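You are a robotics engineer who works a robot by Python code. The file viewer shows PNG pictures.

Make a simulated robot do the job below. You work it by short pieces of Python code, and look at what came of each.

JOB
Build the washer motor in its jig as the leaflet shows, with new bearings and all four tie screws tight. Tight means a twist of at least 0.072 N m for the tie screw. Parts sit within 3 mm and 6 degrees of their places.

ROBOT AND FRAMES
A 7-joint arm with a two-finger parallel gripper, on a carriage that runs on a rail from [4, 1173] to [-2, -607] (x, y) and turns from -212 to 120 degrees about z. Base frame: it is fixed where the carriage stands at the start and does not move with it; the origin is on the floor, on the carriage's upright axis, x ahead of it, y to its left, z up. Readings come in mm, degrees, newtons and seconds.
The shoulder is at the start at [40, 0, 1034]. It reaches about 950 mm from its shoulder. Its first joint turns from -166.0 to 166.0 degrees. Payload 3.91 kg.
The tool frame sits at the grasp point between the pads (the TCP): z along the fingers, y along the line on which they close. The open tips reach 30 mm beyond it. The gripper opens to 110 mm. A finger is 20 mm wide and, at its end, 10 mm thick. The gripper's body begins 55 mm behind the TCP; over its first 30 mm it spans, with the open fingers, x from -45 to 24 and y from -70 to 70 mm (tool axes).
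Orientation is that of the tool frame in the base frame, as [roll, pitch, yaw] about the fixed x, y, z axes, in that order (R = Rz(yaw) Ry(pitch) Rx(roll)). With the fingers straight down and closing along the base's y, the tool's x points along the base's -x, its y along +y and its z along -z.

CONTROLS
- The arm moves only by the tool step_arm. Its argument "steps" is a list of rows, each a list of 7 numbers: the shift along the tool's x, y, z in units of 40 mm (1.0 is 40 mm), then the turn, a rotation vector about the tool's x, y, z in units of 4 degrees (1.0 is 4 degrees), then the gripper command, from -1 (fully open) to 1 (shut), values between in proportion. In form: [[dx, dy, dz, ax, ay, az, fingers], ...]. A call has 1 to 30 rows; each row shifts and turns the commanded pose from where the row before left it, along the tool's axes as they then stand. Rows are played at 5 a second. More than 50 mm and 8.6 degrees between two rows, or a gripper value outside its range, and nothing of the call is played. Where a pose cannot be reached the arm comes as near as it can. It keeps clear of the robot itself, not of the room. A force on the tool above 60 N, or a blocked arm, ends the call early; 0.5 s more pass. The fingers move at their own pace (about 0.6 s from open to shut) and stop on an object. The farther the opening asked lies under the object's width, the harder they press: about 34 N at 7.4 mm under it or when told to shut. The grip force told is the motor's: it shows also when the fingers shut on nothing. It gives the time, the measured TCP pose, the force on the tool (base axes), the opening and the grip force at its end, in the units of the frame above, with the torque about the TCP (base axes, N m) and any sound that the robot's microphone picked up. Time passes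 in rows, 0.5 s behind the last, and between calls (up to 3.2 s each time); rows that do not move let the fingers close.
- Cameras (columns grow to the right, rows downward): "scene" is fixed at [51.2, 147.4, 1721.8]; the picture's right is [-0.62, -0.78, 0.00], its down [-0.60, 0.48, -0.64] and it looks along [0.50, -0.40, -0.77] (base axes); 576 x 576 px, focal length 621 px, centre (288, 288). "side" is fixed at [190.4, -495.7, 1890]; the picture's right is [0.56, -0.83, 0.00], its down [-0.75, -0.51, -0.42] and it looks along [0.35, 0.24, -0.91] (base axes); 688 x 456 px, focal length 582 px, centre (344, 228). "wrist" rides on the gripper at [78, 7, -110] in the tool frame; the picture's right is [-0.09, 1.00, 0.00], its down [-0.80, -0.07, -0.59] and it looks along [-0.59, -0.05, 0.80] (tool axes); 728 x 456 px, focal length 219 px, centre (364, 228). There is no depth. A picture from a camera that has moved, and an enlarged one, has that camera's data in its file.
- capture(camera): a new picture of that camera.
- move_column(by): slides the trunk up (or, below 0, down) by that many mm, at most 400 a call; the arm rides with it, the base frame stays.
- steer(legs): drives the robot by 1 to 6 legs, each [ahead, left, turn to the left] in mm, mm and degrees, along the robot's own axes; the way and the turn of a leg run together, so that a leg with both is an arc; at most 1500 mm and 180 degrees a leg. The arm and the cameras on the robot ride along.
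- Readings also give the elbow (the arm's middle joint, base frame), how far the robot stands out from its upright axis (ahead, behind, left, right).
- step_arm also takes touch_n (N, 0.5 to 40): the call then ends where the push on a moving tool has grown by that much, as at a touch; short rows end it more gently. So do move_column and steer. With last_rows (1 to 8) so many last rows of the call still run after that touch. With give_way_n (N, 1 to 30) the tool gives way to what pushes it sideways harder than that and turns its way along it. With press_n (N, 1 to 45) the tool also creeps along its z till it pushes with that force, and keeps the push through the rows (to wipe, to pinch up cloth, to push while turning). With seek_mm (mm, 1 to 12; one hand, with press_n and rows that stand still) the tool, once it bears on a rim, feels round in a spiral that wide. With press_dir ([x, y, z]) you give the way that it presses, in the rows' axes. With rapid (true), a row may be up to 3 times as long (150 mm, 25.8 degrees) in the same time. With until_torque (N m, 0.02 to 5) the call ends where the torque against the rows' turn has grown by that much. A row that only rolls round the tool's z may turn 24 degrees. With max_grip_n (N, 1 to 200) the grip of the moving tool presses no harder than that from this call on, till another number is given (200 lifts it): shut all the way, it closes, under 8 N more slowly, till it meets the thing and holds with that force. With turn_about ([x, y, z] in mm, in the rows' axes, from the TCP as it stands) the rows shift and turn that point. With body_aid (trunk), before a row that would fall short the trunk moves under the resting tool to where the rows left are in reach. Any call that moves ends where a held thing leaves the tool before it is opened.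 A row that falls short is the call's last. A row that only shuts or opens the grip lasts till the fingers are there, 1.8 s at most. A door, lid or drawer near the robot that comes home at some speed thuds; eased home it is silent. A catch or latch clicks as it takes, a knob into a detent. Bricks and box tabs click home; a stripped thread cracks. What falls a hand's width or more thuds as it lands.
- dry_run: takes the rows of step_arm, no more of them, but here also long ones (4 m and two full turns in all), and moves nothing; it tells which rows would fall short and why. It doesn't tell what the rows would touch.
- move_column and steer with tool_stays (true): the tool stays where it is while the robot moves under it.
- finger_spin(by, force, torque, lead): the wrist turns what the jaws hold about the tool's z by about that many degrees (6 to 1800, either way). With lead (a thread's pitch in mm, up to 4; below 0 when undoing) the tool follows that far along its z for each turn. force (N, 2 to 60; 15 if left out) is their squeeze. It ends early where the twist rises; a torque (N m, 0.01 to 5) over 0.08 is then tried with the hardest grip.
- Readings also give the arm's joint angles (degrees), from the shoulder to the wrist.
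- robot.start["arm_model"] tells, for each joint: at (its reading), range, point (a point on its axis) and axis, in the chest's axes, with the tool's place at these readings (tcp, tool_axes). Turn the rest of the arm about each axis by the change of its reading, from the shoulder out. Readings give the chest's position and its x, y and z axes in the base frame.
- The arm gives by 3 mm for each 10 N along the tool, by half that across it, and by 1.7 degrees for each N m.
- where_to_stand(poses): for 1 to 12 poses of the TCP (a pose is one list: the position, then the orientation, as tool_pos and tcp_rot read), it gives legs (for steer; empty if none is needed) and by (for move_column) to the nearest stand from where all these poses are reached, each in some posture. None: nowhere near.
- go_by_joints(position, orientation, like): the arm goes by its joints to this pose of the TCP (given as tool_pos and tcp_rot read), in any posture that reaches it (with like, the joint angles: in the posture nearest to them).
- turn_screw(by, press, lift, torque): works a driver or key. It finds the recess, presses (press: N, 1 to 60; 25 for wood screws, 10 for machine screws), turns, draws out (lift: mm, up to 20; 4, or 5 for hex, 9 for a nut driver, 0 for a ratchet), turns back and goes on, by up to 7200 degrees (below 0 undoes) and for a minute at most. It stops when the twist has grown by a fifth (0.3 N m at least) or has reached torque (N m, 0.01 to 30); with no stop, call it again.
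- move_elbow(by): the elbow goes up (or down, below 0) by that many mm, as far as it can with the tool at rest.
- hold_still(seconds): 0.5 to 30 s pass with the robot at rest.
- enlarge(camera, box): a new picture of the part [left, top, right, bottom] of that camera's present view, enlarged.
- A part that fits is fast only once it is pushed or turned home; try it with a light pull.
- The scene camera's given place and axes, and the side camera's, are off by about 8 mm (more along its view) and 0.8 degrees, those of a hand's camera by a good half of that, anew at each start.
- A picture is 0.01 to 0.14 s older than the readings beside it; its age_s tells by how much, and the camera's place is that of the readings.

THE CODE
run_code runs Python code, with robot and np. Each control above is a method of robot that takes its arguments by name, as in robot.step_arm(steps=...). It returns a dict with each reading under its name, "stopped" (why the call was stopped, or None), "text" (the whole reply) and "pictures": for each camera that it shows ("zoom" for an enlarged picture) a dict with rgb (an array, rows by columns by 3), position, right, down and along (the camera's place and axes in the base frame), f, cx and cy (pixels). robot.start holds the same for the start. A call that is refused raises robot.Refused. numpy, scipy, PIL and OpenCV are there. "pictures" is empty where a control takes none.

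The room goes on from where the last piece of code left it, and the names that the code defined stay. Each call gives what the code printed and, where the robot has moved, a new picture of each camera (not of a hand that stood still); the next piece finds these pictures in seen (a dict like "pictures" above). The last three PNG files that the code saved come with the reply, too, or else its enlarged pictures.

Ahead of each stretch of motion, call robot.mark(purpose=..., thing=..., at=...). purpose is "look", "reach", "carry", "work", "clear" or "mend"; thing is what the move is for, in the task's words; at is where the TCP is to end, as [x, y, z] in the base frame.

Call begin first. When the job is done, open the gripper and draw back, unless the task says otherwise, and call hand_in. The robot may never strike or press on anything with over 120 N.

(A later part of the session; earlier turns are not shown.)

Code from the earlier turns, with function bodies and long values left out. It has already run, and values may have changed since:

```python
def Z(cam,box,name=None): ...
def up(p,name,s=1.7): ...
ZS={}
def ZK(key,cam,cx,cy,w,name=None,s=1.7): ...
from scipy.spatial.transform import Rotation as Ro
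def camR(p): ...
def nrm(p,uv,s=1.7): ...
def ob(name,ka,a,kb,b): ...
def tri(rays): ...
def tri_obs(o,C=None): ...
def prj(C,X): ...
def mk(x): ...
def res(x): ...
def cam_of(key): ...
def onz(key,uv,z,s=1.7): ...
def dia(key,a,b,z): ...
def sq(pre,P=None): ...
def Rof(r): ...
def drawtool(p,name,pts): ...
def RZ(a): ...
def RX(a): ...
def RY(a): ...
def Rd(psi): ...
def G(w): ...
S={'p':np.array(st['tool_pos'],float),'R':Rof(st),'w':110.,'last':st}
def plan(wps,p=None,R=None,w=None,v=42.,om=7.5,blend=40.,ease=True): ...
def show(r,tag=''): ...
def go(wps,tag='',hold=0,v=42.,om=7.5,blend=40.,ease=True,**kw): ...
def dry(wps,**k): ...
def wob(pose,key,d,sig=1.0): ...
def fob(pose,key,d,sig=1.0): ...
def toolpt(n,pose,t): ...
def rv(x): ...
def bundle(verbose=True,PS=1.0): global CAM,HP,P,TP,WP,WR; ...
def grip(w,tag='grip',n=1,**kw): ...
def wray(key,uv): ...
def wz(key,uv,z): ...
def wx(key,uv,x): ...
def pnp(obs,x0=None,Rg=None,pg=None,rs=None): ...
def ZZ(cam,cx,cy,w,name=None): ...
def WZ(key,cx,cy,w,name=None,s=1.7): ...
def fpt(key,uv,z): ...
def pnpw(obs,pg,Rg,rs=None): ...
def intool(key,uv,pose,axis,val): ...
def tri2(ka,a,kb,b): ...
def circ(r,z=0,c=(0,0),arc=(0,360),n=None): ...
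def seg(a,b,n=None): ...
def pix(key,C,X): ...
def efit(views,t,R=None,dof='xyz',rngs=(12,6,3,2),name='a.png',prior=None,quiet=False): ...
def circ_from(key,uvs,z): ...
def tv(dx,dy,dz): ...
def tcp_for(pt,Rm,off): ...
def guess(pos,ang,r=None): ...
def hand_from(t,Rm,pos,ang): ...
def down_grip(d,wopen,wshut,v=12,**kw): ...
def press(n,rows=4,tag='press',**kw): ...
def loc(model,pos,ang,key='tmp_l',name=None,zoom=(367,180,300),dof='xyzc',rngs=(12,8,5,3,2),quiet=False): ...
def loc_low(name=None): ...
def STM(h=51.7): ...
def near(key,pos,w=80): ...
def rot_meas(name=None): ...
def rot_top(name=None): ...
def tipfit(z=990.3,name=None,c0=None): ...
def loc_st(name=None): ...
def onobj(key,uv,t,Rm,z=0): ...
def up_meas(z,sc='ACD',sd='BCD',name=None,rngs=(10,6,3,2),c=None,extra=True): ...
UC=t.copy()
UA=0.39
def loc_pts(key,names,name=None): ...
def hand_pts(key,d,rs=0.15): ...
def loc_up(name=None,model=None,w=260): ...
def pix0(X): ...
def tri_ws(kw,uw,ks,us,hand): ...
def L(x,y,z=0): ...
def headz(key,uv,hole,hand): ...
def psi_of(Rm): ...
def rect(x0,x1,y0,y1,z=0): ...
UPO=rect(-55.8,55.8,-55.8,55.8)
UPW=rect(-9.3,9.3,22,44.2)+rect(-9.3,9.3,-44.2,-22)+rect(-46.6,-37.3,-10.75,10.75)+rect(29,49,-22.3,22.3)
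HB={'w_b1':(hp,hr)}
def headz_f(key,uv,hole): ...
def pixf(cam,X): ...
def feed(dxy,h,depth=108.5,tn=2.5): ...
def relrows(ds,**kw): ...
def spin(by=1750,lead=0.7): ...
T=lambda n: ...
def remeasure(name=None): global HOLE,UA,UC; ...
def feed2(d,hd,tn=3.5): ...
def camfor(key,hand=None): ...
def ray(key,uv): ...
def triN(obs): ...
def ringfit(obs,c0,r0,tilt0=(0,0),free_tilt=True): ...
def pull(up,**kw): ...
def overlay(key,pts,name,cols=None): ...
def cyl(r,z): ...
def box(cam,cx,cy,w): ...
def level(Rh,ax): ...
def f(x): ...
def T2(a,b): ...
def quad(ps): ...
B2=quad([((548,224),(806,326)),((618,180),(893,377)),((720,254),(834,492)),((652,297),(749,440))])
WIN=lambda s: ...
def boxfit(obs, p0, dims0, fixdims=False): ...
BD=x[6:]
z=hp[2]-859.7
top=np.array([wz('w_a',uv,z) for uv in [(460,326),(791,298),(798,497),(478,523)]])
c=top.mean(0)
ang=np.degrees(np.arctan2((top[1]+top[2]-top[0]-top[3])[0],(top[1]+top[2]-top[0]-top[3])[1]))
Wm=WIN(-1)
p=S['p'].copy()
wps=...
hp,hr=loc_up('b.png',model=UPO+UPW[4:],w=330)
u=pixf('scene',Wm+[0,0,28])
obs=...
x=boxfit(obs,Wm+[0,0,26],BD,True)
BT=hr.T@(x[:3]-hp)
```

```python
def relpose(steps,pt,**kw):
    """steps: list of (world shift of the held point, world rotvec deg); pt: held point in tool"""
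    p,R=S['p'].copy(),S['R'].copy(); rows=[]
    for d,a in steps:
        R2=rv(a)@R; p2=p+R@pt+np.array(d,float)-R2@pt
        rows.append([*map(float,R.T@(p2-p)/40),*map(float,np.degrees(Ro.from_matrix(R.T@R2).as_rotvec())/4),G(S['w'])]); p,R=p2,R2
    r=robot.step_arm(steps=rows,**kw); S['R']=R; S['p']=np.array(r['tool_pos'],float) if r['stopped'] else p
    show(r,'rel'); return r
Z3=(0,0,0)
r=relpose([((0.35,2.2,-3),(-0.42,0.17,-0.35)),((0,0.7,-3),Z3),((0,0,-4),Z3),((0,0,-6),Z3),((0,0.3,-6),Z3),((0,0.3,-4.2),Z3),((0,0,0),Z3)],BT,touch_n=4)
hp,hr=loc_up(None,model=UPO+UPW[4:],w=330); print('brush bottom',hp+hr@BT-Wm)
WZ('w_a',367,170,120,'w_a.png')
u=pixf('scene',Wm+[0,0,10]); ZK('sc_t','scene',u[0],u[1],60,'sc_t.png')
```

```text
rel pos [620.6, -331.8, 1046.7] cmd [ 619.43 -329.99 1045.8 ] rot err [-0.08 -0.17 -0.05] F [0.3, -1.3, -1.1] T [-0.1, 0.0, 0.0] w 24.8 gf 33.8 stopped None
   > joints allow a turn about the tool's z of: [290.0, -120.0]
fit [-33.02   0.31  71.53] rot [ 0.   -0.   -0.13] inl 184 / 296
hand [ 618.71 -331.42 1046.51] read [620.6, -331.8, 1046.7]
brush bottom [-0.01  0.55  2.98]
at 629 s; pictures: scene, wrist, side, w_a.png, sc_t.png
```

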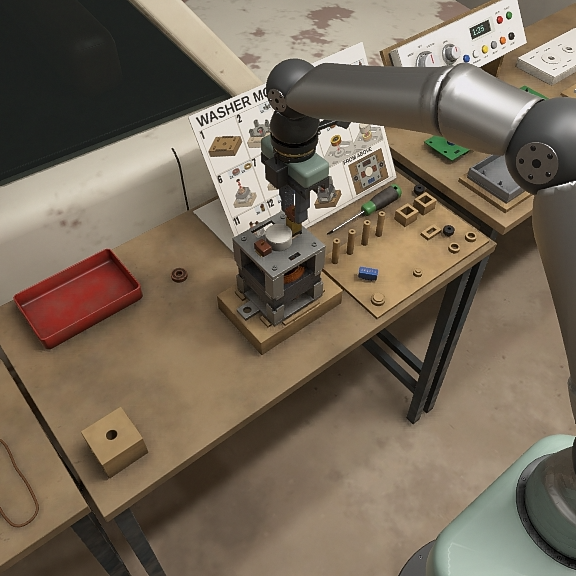

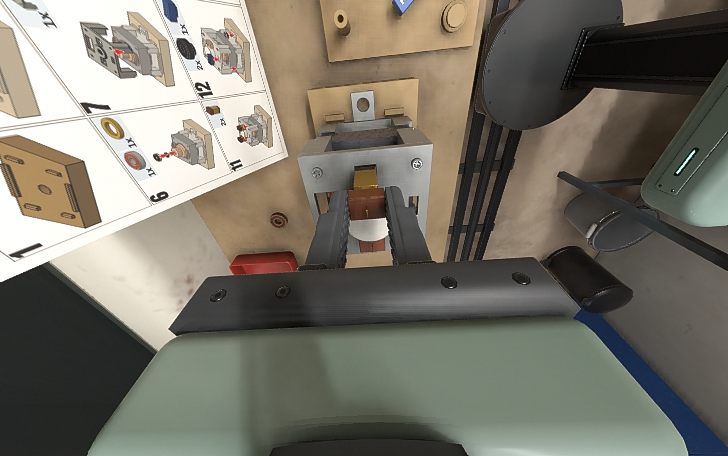

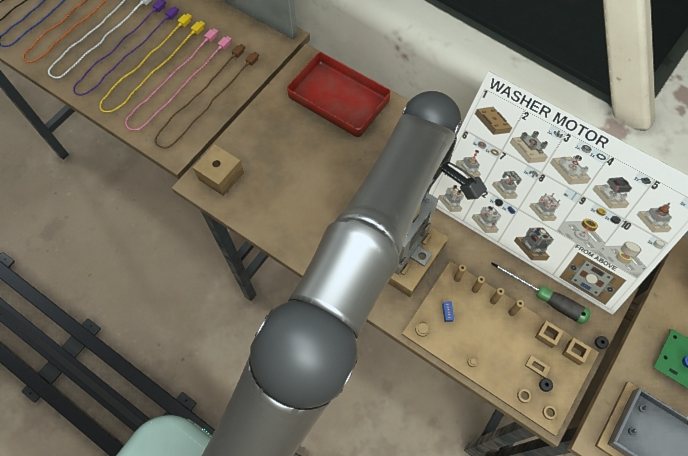

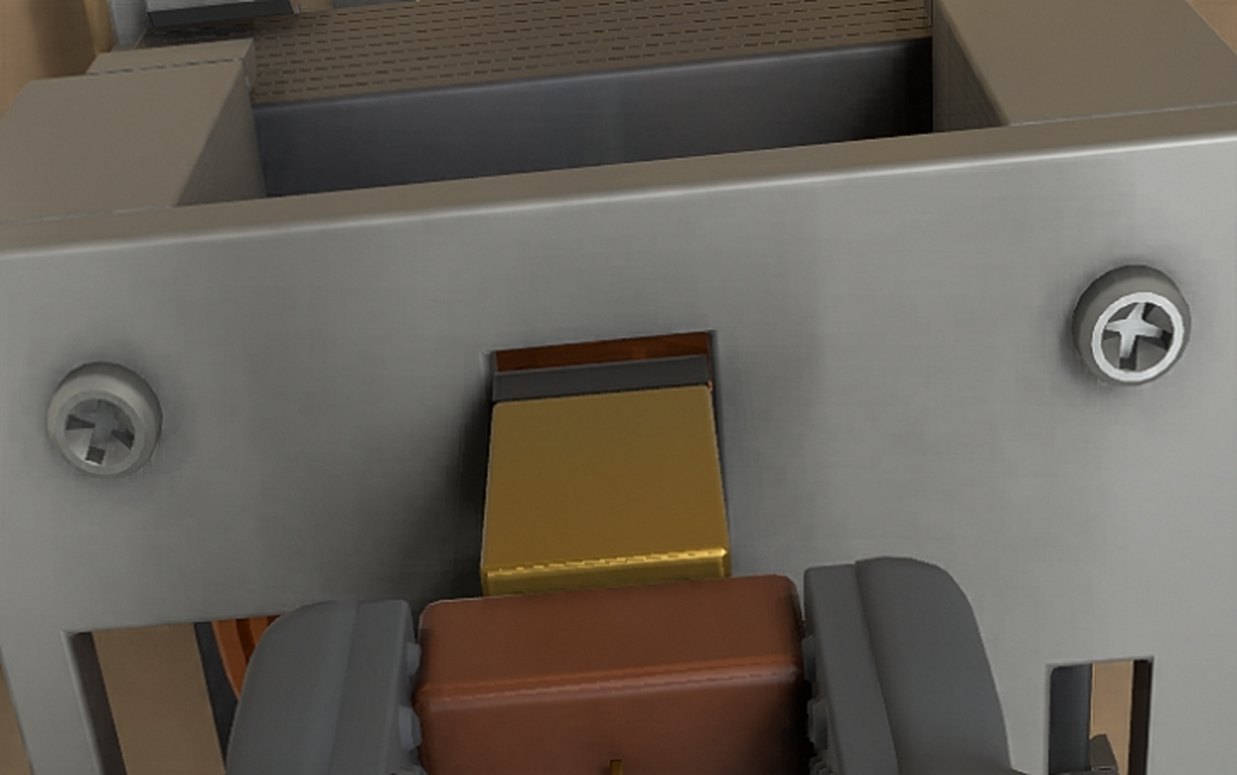

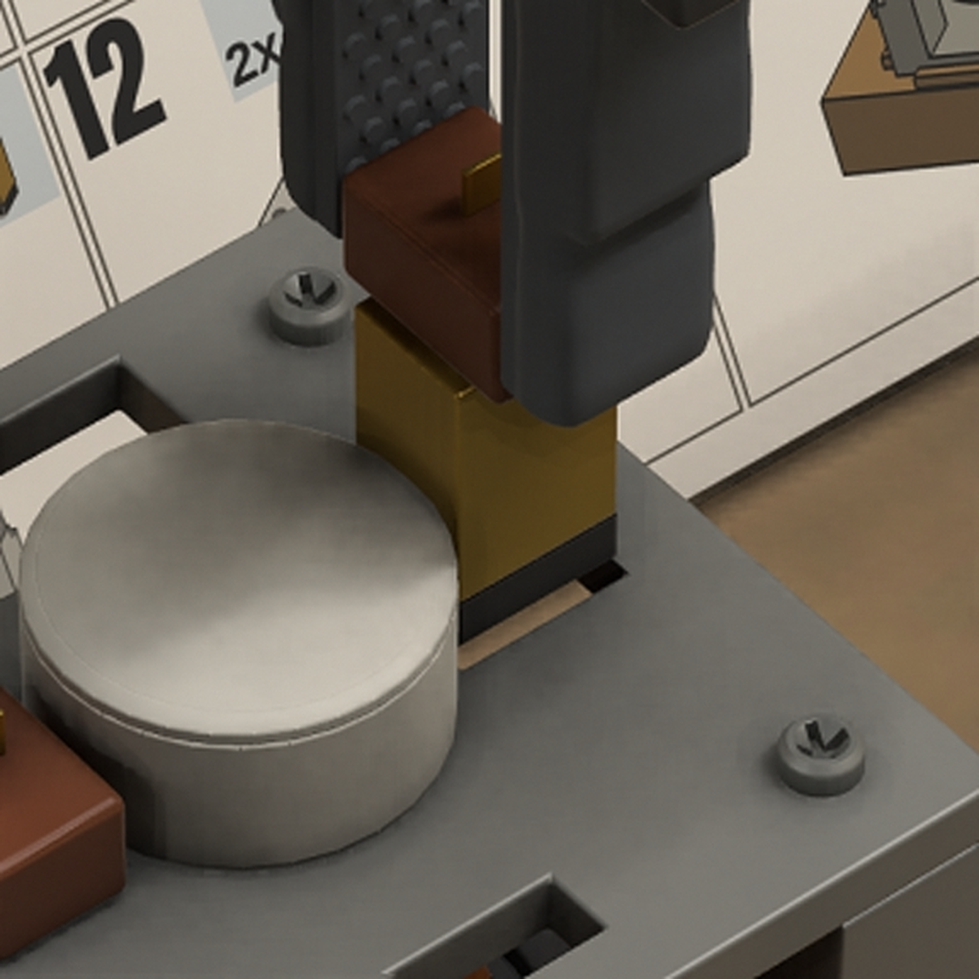

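```python
ds=[(0,-0.95,-1.0),(0,0,-1.5),(0,0,-1.5),(0,0,-2.5)]+[(0,0,-5)]*5+[(0,0,-4),(0,0,-2.5),(0,0,-2),(0,0,-2)]
r=relrows(ds,touch_n=5)
hp,hr=loc_up(None,model=UPO+UPW[4:],w=330); print('brush bottom',hp+hr@BT-Wm)
ZK('sc_t','scene',u[0],u[1],60,'sc_t.png')
```

```text
rel pos [620.2, -333.3, 1006.5] cmd [ 620.2 -333.3 1006.5] rot err [ 0.02 -0.07 -0.05] F [-2.0, -2.1, -1.2] T [0.03, 0.02, 0.04] w 24.8 gf 34.1 stopped stopped in row 13: the force on the tool changed by as much as was asked; the commanded pose now lies on the row's line, as far along as the tool got
   > joints allow a turn about the tool's z of: [290.0, -120.0]
   > heard: snap
   > stopped in row 13: the force on the tool changed by as much as was asked; the commanded pose now lies on the row's line, as far along as the tool got
fit [-33.12   0.12  33.09] rot [0.   0.   0.05] inl 135 / 296
hand [ 618.76 -331.84 1008.02] read [620.2, -333.3, 1006.5]
brush bottom [ -0.08   0.25 -35.51]
at 632 s; pictures: scene, wrist, side, sc_t.png
```

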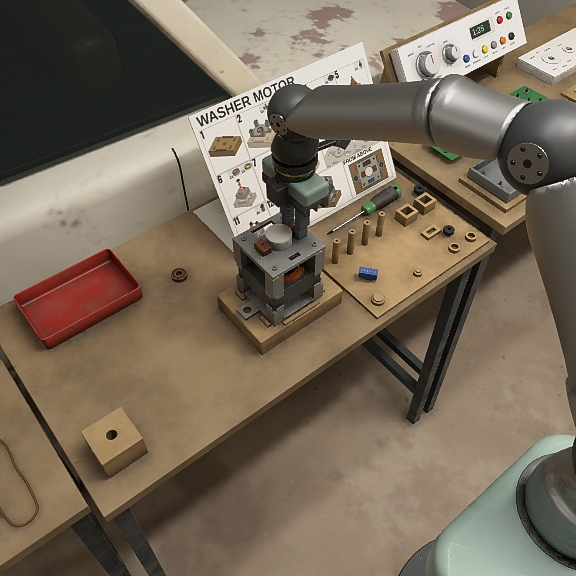

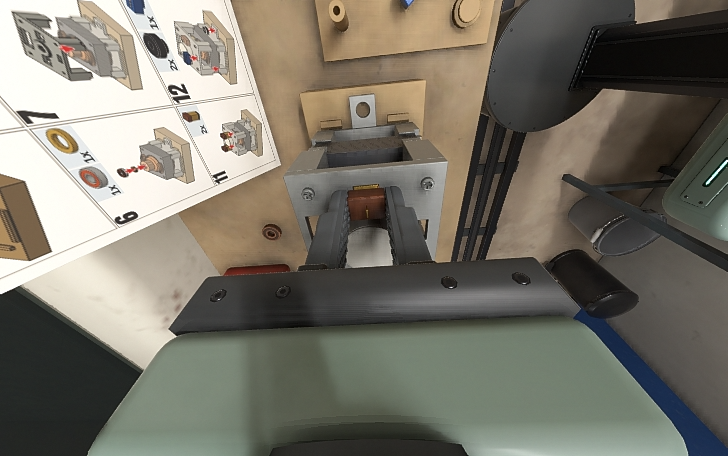

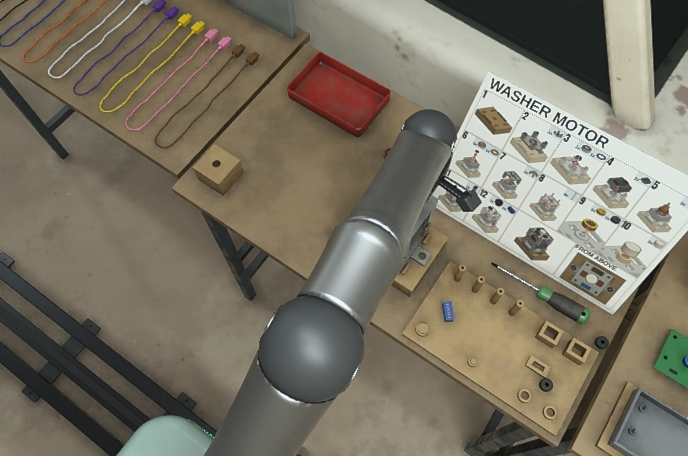

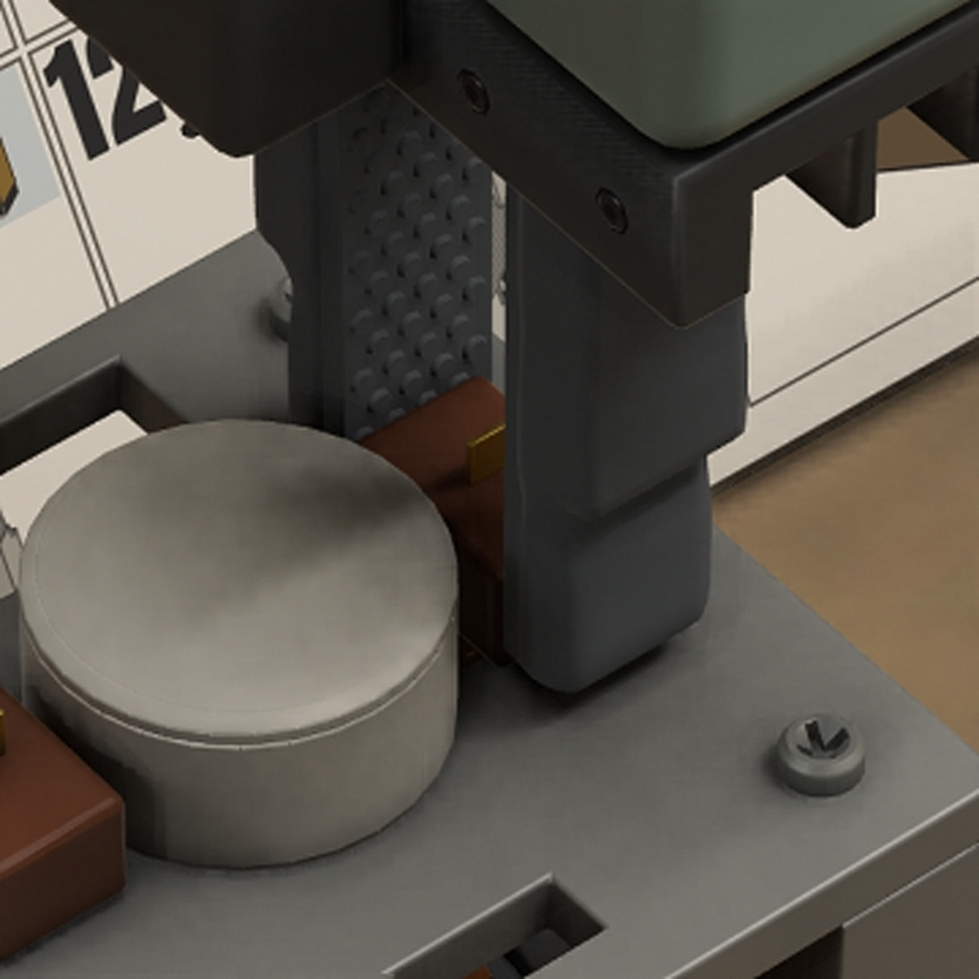

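```python
robot.mark(purpose='work',thing='brush',at=[618.8,-331.8,1007.5])
press(12,rows=5)
pull(7.8)
hp,hr=loc_up(None,model=UPO+UPW[4:],w=330); print('brush bottom',hp+hr@BT-Wm)
ZK('sc_c2','scene',368,274,40,'sc_c2.png'); ZK('sd_c2','side',448,311,56,'sd_c2.png')
```

```text
press pos [620.2, -333.3, 1006.5] cmd [ 620.2 -333.3 1006.5] rot err [ 0.02 -0.17 -0.05] F [-4.0, -2.4, 10.4] T [-0.03, 0.12, 0.03] w 24.8 gf 34.2 stopped None
   > mean force: [-2.58, -2.32, 11.25]
   > joints allow a turn about the tool's z of: [290.0, -120.0]
pull pos [620.2, -333.3, 1006.5] cmd [ 620.2 -333.3 1006.5] rot err [ 0.02 -0.07 -0.05] F [-1.4, -0.5, -4.7] T [0.04, -0.05, 0.04] w 24.8 gf 33.9 stopped None
   > mean force: [-1.97, -1.62, -3.89]
   > joints allow a turn about the tool's z of: [290.0, -120.0]
fit [-33.12   0.12  33.08] rot [0.   0.   0.04] inl 137 / 296
hand [ 618.75 -331.84 1008.  ] read [620.2, -333.3, 1006.5]
brush bottom [ -0.09   0.25 -35.53]
at 635 s; pictures: scene, wrist, side, sc_c2.png, sd_c2.png
```

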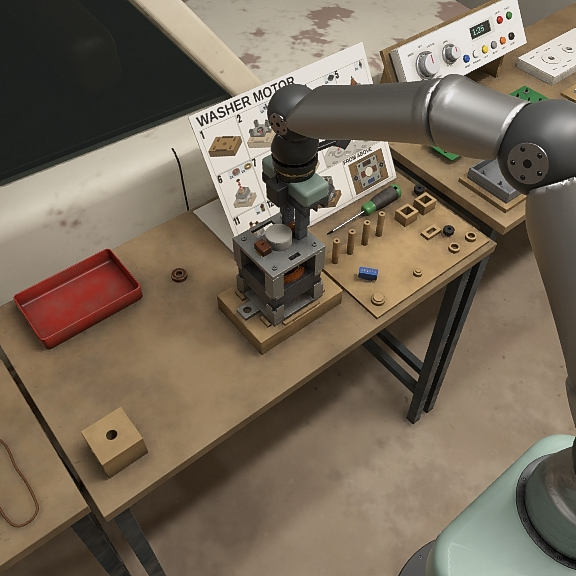

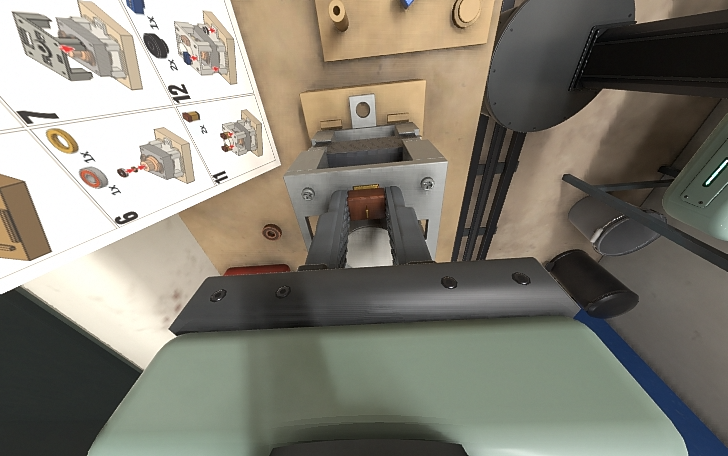

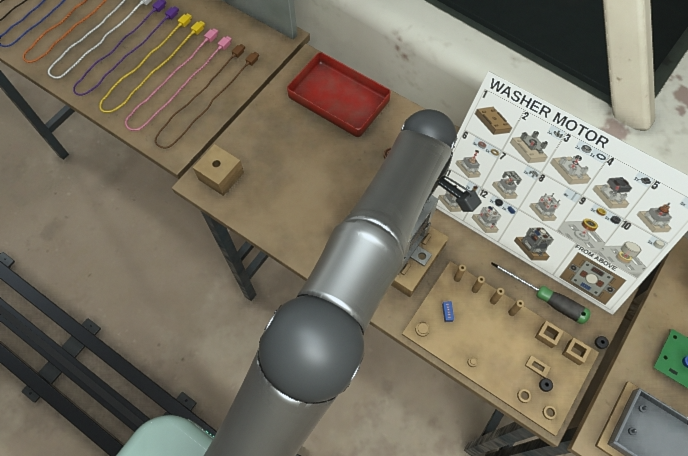

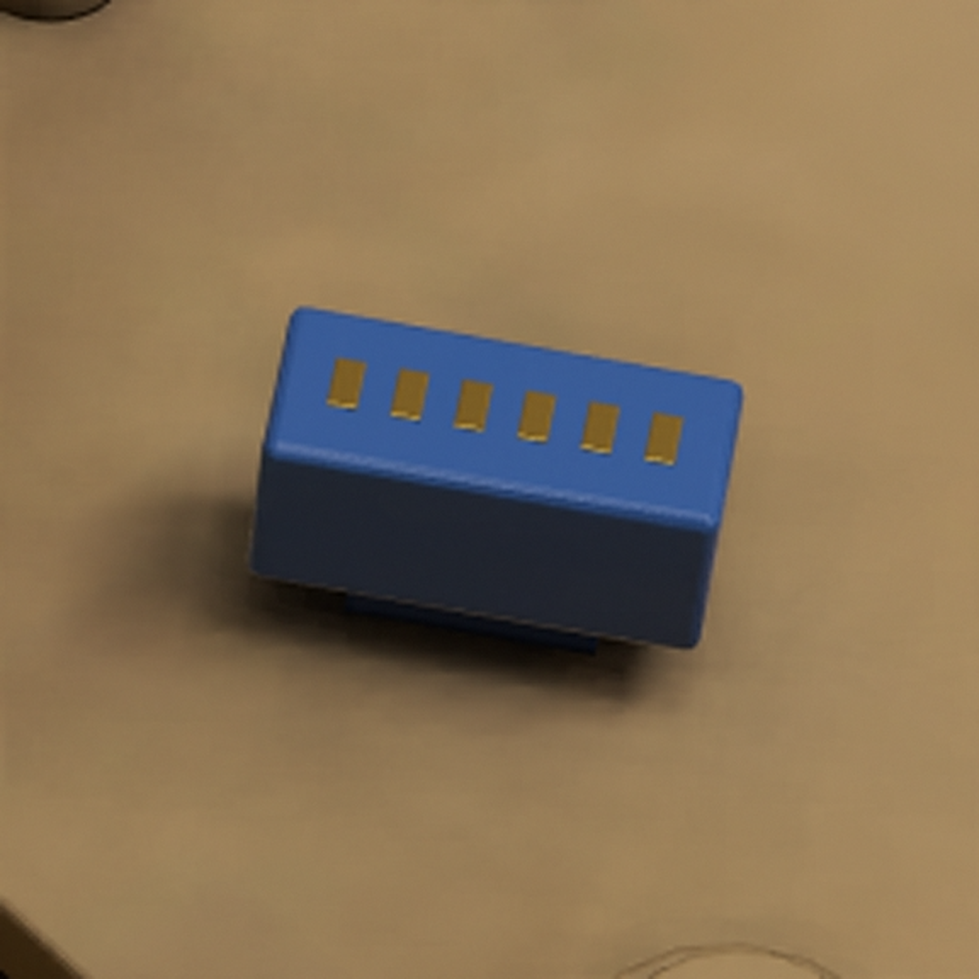

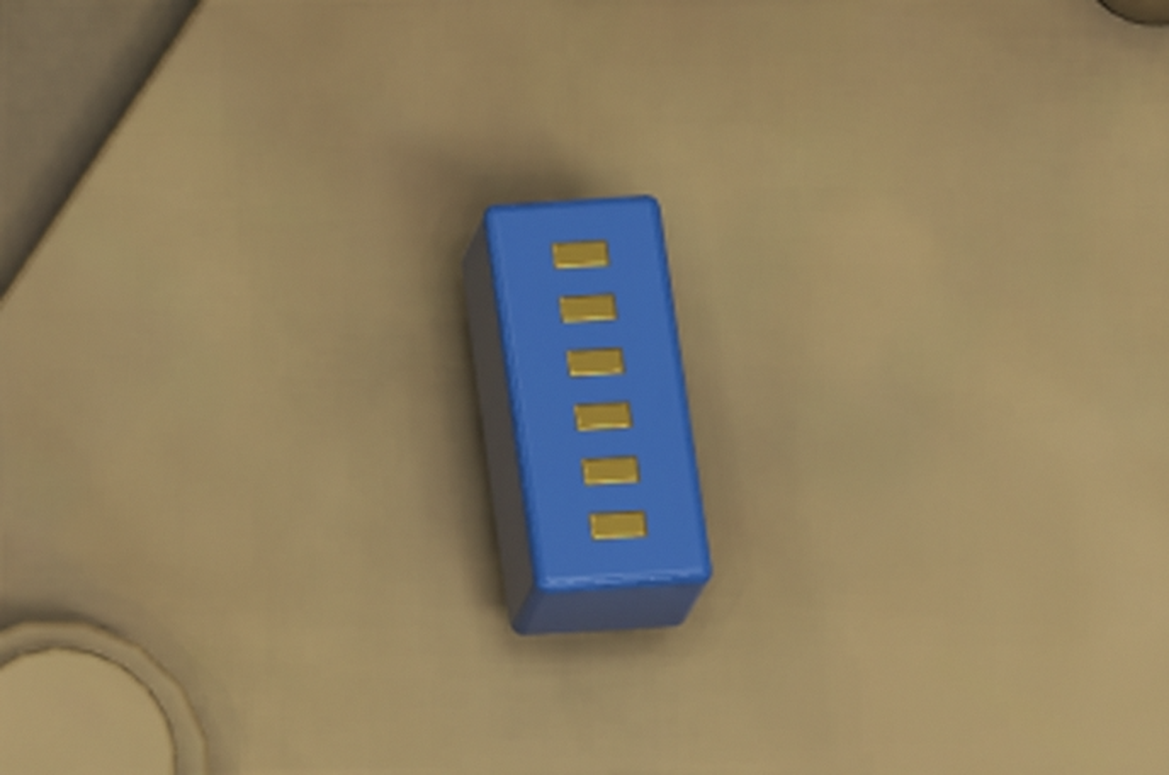

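```python
pa,e1=triN([('sc_c2',(346,383)),('sd_c2',(580,254))]); pb,e2=triN([('sc_c2',(664,439)),('sd_c2',(619,525))])
CC=(pa+pb)/2; CA=np.degrees(np.arctan2(*(pa-pb)[[1,0]])); print(pa,pb,e1,e2,CC,CA,np.linalg.norm(pa-pb))
for z in (807.8,809,810): print(z,[(RZ(-CA)@(onz('sc_c2',uv,z)-CC)).round(1) for uv in [(346,614),(596,656)]])
print('body bottom',RZ(-CA)@(triN([('sc_c2',(698,649)),('sd_c2',(517,636))])[0]-CC))
psiC=CA+90
hov=np.array([CC[0],CC[1],872.])
wps=[(np.array([619,-333,1050.]),Rd(92),38),(np.array([590,-420,1035.]),Rd(112),44),(np.array([CC[0],CC[1],950.]),Rd(psiC),46),(hov,Rd(psiC),46)]
Wc=UC+RZ(UA)@np.array([-41.95,0,0])
dry(wps+[(hov+[0,0,120],Rd(150),0),(Wc+[0,0,80],Rd(180),0),(Wc+[0,0,36],Rd(180),0)])
```

```text
[ 569.09 -461.35  832.39] [ 549.44 -476.94  832.15] [0.03, 0.03] [0.09, 0.09] [ 559.27 -469.15  832.27] 38.43269396058261 25.087925552596644
807.8 [array([  9.9,   2.4, -24.5]), array([-10.1,   2.3, -24.5])]
809 [array([  9.8,   3.4, -23.3]), array([-10.2,   3.4, -23.3])]
810 [array([  9.8,   4.3, -22.3]), array([-10.2,   4.2, -22.3])]
body bottom [-17.9    7.52 -15.49]
17 every row is in reach
at 635 s; pictures: scene, wrist, side
```

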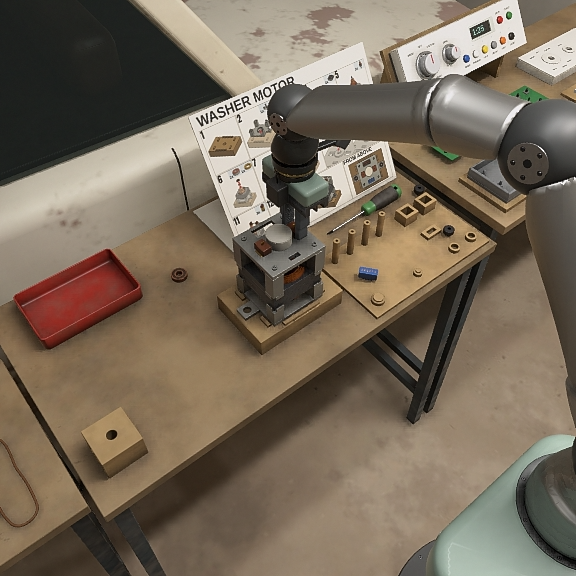

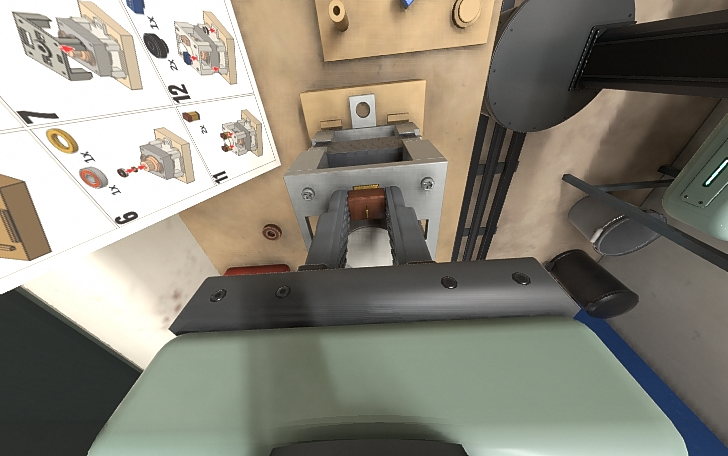

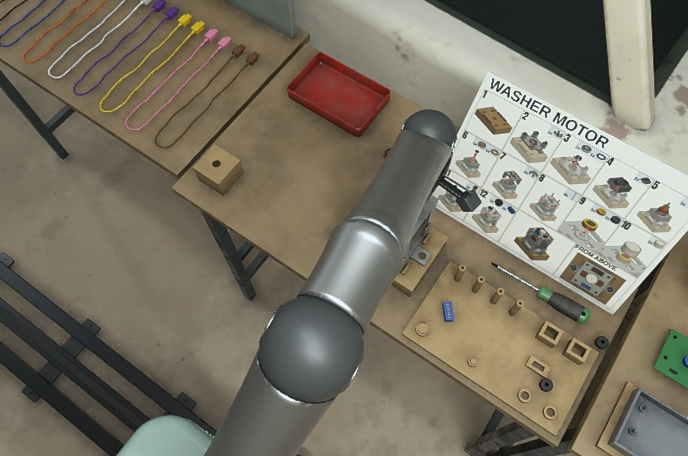

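```python
robot.mark(purpose='clear',thing='brush',at=[619,-333,1048])
S['p']=np.array([619.3,-331.5,1009.6])
grip(36,'open')
robot.mark(purpose='reach',thing='connector',at=[float(CC[0]),float(CC[1]),850.5])
wps=[(np.array([619.3,-332.5,1042.]),Rd(90),36),(np.array([590,-420,1032.]),Rd(112),44),(np.array([CC[0],CC[1],950.]),Rd(psiC),46),(hov,Rd(psiC),46)]
go(wps,'to connector',hold=1,blend=22)
WZ('w_a',367,190,120,'w_a.png'); WZ('w_b',350,130,380,'w_b.png')
ZK('sc_h1','scene',280,255,96,'sc_h1.png'); ZK('sd_h1','side',392,208,130)
```

```text
open pos [620.2, -333.3, 1006.5] cmd [ 619.3 -331.5 1009.6] rot err [ 0.02 -0.17 -0.05] F [0.6, -0.9, 0.3] T [-0.02, -0.01, 0.0] w 35.6 gf 0.1 stopped None
   > mean force: [-0.01, -0.12, -0.48]
   > joints allow a turn about the tool's z of: [290.0, -120.0]
to connector pos [559.6, -470.4, 871.4] cmd [ 559.27 -469.15  872.  ] rot err [ 0.16  0.12 -0.13] F [0.4, 0.0, 0.4] T [0.02, -0.01, 0.0] w 46.1 gf 0.1 stopped None
   > joints allow a turn about the tool's z of: [360.0, -80.0]
at 638 s; pictures: scene, wrist, side, w_a.png, w_b.png, sc_h1.png
```

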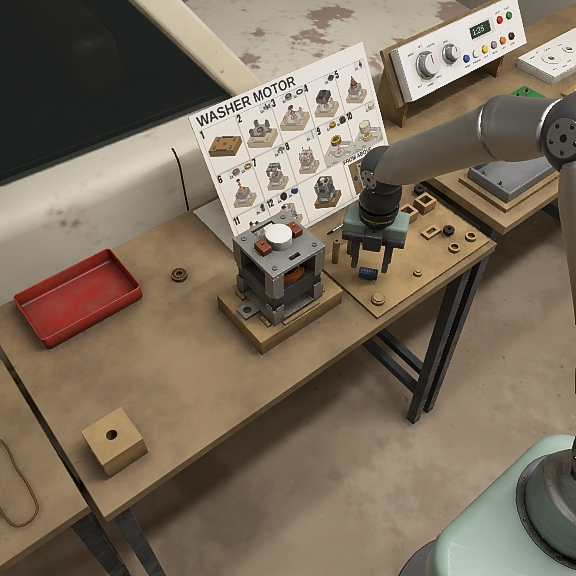

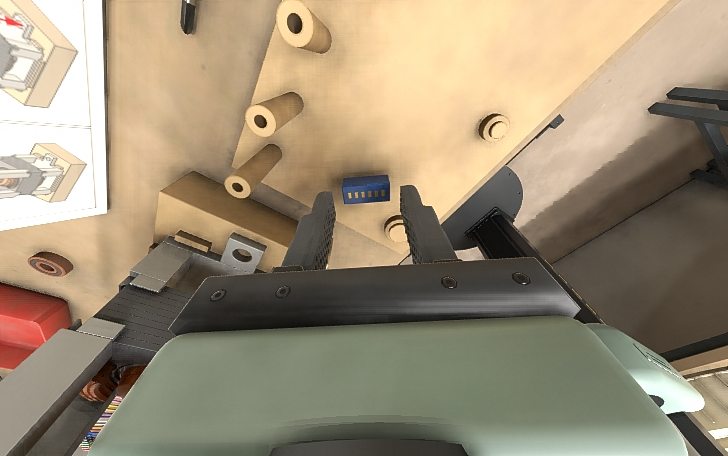

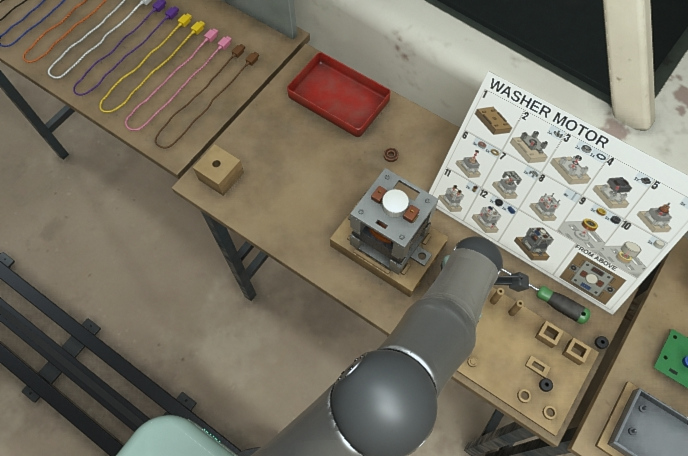

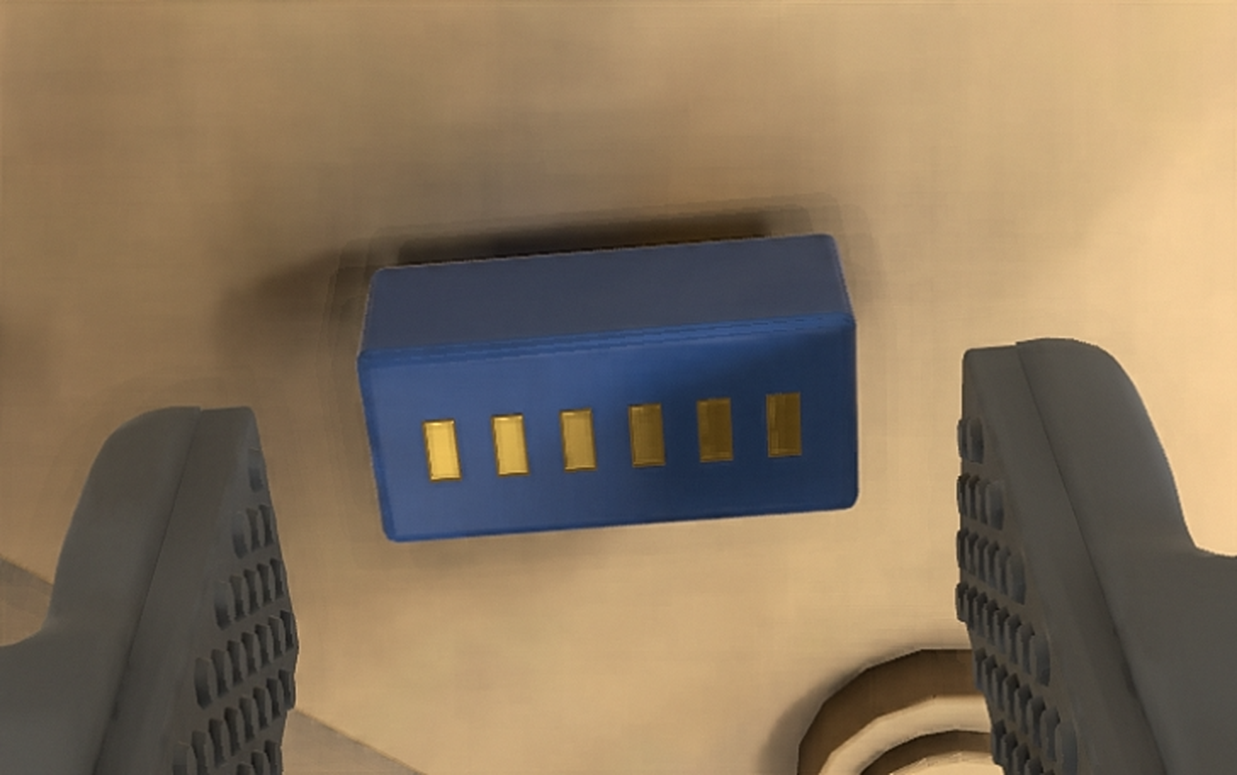

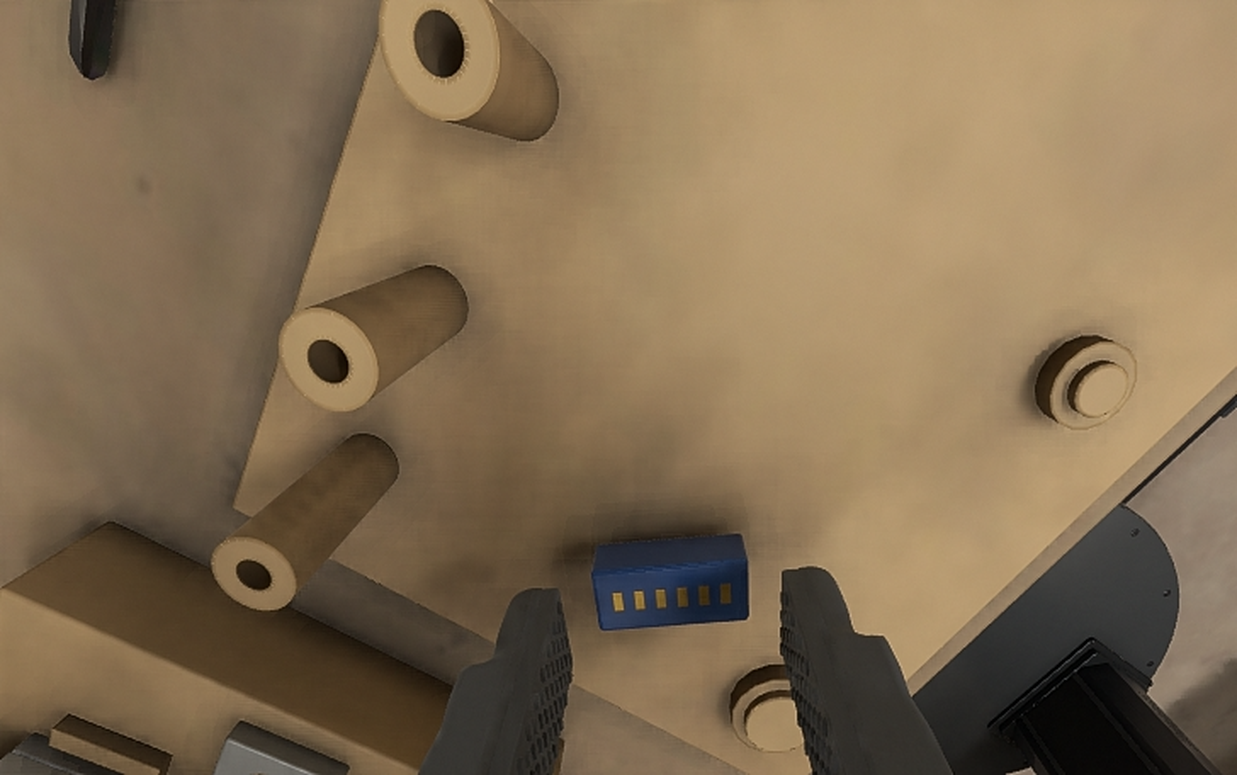

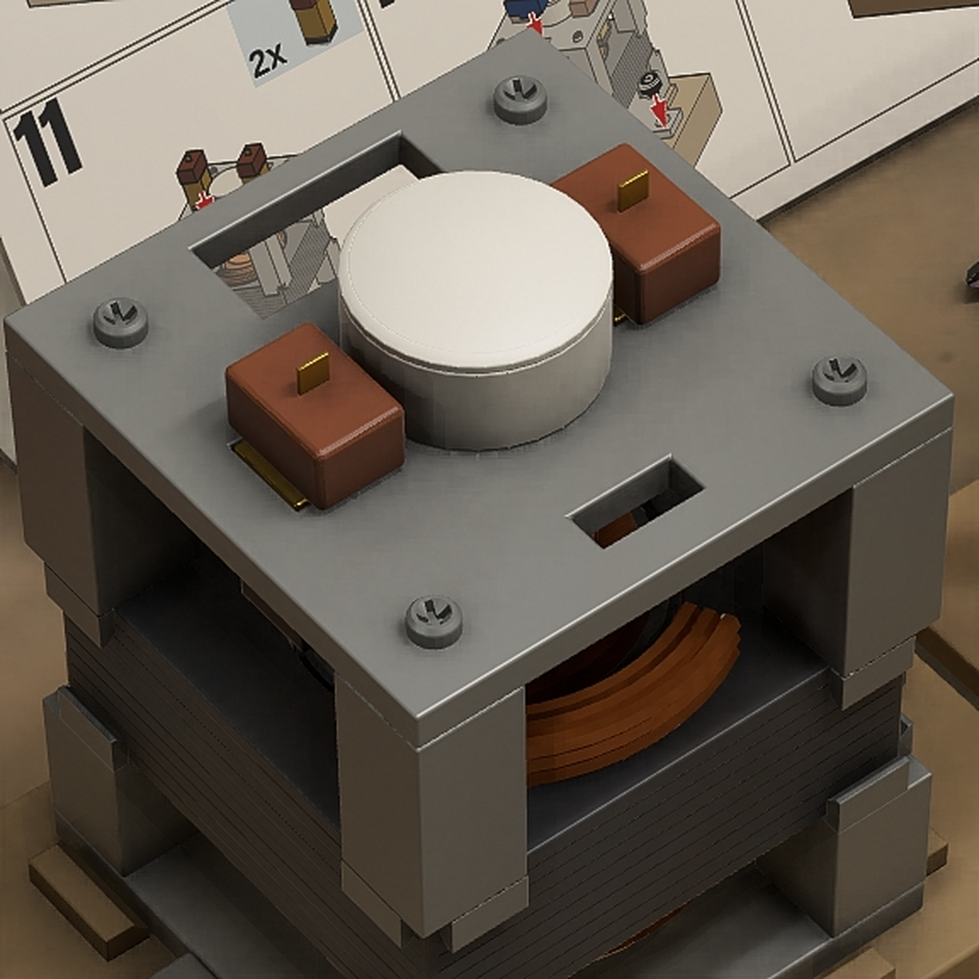

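```python
remeasure()
hp,hr=hand_pts('w_b',[(T('scr1'),(254,574)),(T('scr2'),(328,361)),(T('scr3'),(440,43)),('peg2',(1101,389)),(pa,(618,602)),(pb,(726,593))],rs=0.2)
print(hp, hr.T@(CC-hp)); z=(hr.T@(CC-hp))[2]
a_,b_=wz('w_a',(443,450),z),wz('w_a',(784,424),z); c=(a_+b_)/2; print(a_,b_,c,np.linalg.norm(a_-b_))
assert abs(z-39.5)<2.5 and abs(a_[0]-b_[0])<0.8
down_grip((c[0],c[1],z-18.5),46,0)
WZ('w_a',367,190,120,'w_a.png')
```

```text
fit [ 618.92 -298.9   974.75] rot [ 0.    0.   -0.01] inl 472 / 696
[ 618.92 -298.9   974.75] 0.028936395011088724
res [-0.78  1.34 -0.44 -0.37  0.18  0.36  0.03  1.31  0.96 -1.72  0.43 -1.68 -0.55 -0.48 -0.27]
[ 558.88 -468.66  871.92] [ 0.76  0.08 39.65]
[  0.33 -12.65  39.65] [ 0.31 12.42 39.65] [ 0.32 -0.12 39.65] 25.06757751002565
grip pos [560.8, -468.6, 851.6] cmd [ 559.56 -469.33  850.85] rot err [0.22 0.05 0.17] F [0.1, 0.4, 0.1] T [0.01, -0.03, -0.01] w 34.6 gf 34.1 stopped None
   > mean force: [0.16, -0.1, 0.15]
   > joints allow a turn about the tool's z of: [360.0, -80.0]
at 639 s; pictures: scene, wrist, side, w_a.png
```

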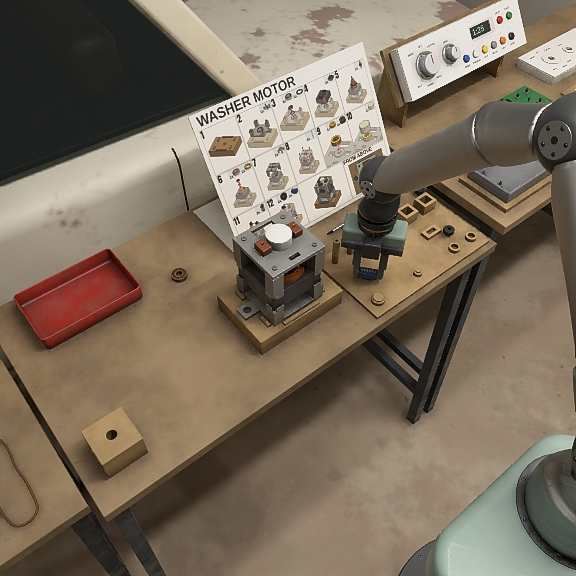

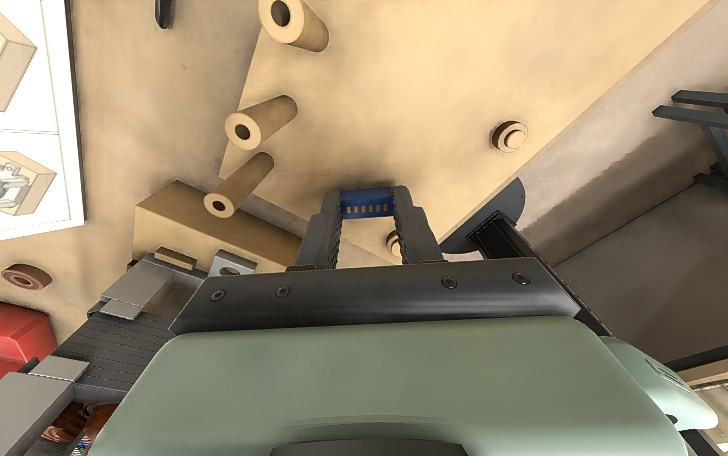

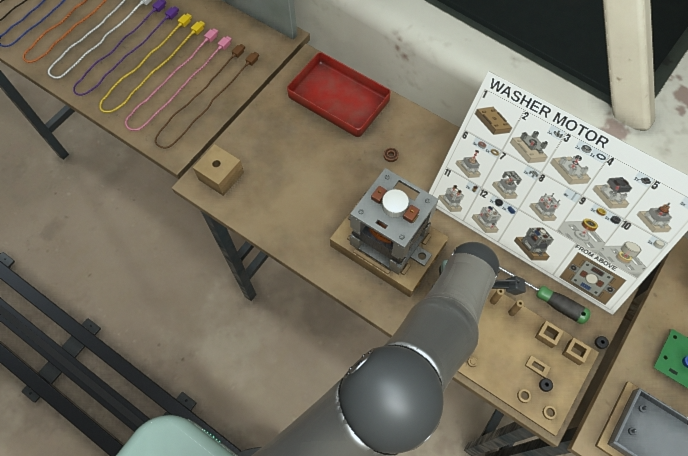

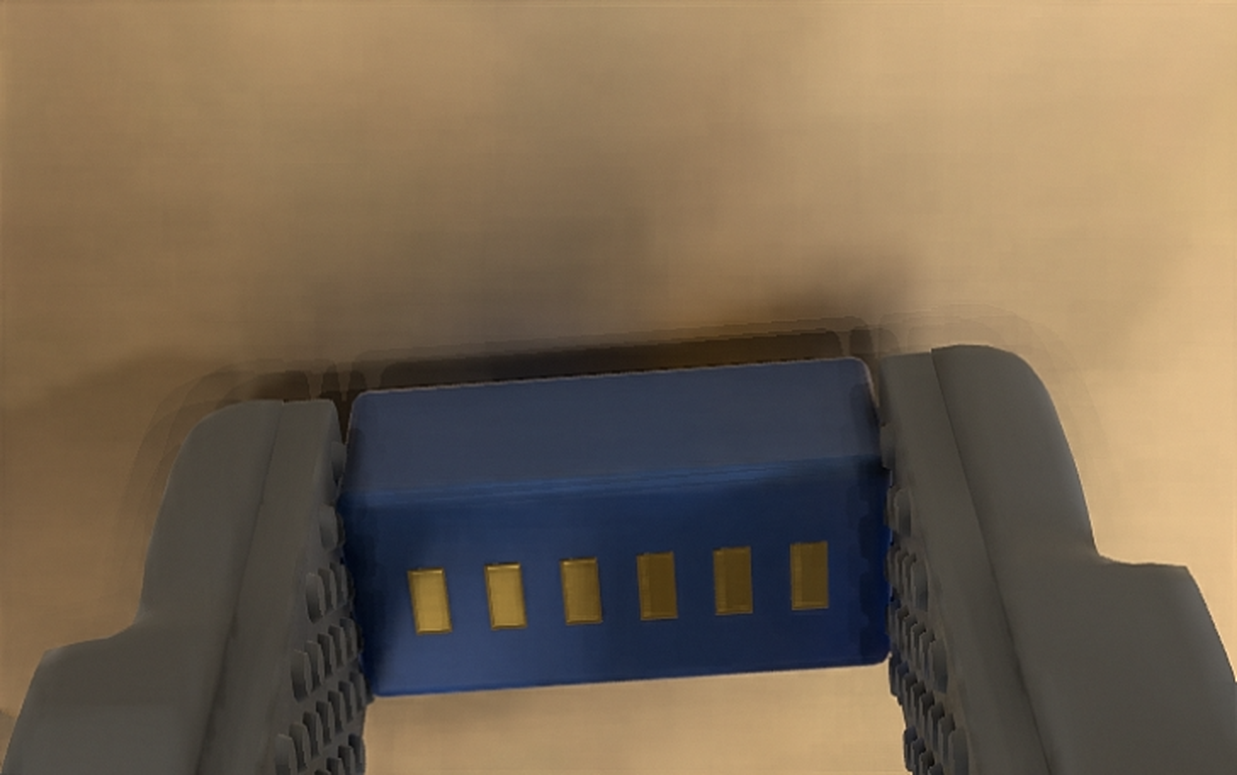

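```python
for z in (17,18,19,20): a_,b_=wz('w_a',(430,600),z),wz('w_a',(810,575),z); print(z,(a_+b_)/2,np.linalg.norm(a_-b_),a_[0]-b_[0])
Wc=UC+RZ(UA)@np.array([-41.95,0,0])
robot.mark(purpose='carry',thing='connector',at=[float(Wc[0]),float(Wc[1]),1009.0])
p=S['p'].copy()
wps=[(p+[0,0,70],Rd(psiC),0),(np.array([562,-430,1035.]),Rd(155),0),(np.array([Wc[0]-4,Wc[1]-22,1044.]),Rd(180),0),(np.array([Wc[0]-0.5,Wc[1],1021.5]),Rd(180),0)]
dry(wps)
go(wps,'conn over',hold=1,v=38,blend=30)
hp,hr=loc_up('b.png',model=UPO+UPW[12:],w=380)
WZ('w_a',367,190,120,'w_a.png')
u=pixf('scene',Wc+[0,0,12]); ZK('sc_t','scene',u[0],u[1],56,'sc_t.png')
```

```text
17 [ 1.28  0.12 17.  ] 24.74072779457626 0.23128949024740564
18 [ 0.67  0.09 18.  ] 24.937808082767106 0.23313190166601316
19 [ 0.06  0.05 19.  ] 25.13488837095796 0.2349743130846207
20 [-0.55  0.02 20.  ] 25.3319686591488 0.23681672450324243
11 every row is in reach
conn over pos [578.7, -300.4, 1022.7] cmd [ 576.47 -298.92 1021.5 ] rot err [ 0.1 -0.2  0.1] F [-0.3, -1.3, 0.1] T [0.02, 0.02, -0.02] w 34.6 gf 33.9 stopped None
   > joints allow a turn about the tool's z of: [360.0, -40.0]
fit [42.37 -1.4  49.33] rot [ 0.    0.   -0.05] inl 141 / 204
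hand [ 576.47 -300.53 1024.  ] read [578.7, -300.4, 1022.7]
at 642 s; pictures: scene, wrist, side, b.png, w_a.png, sc_t.png
```

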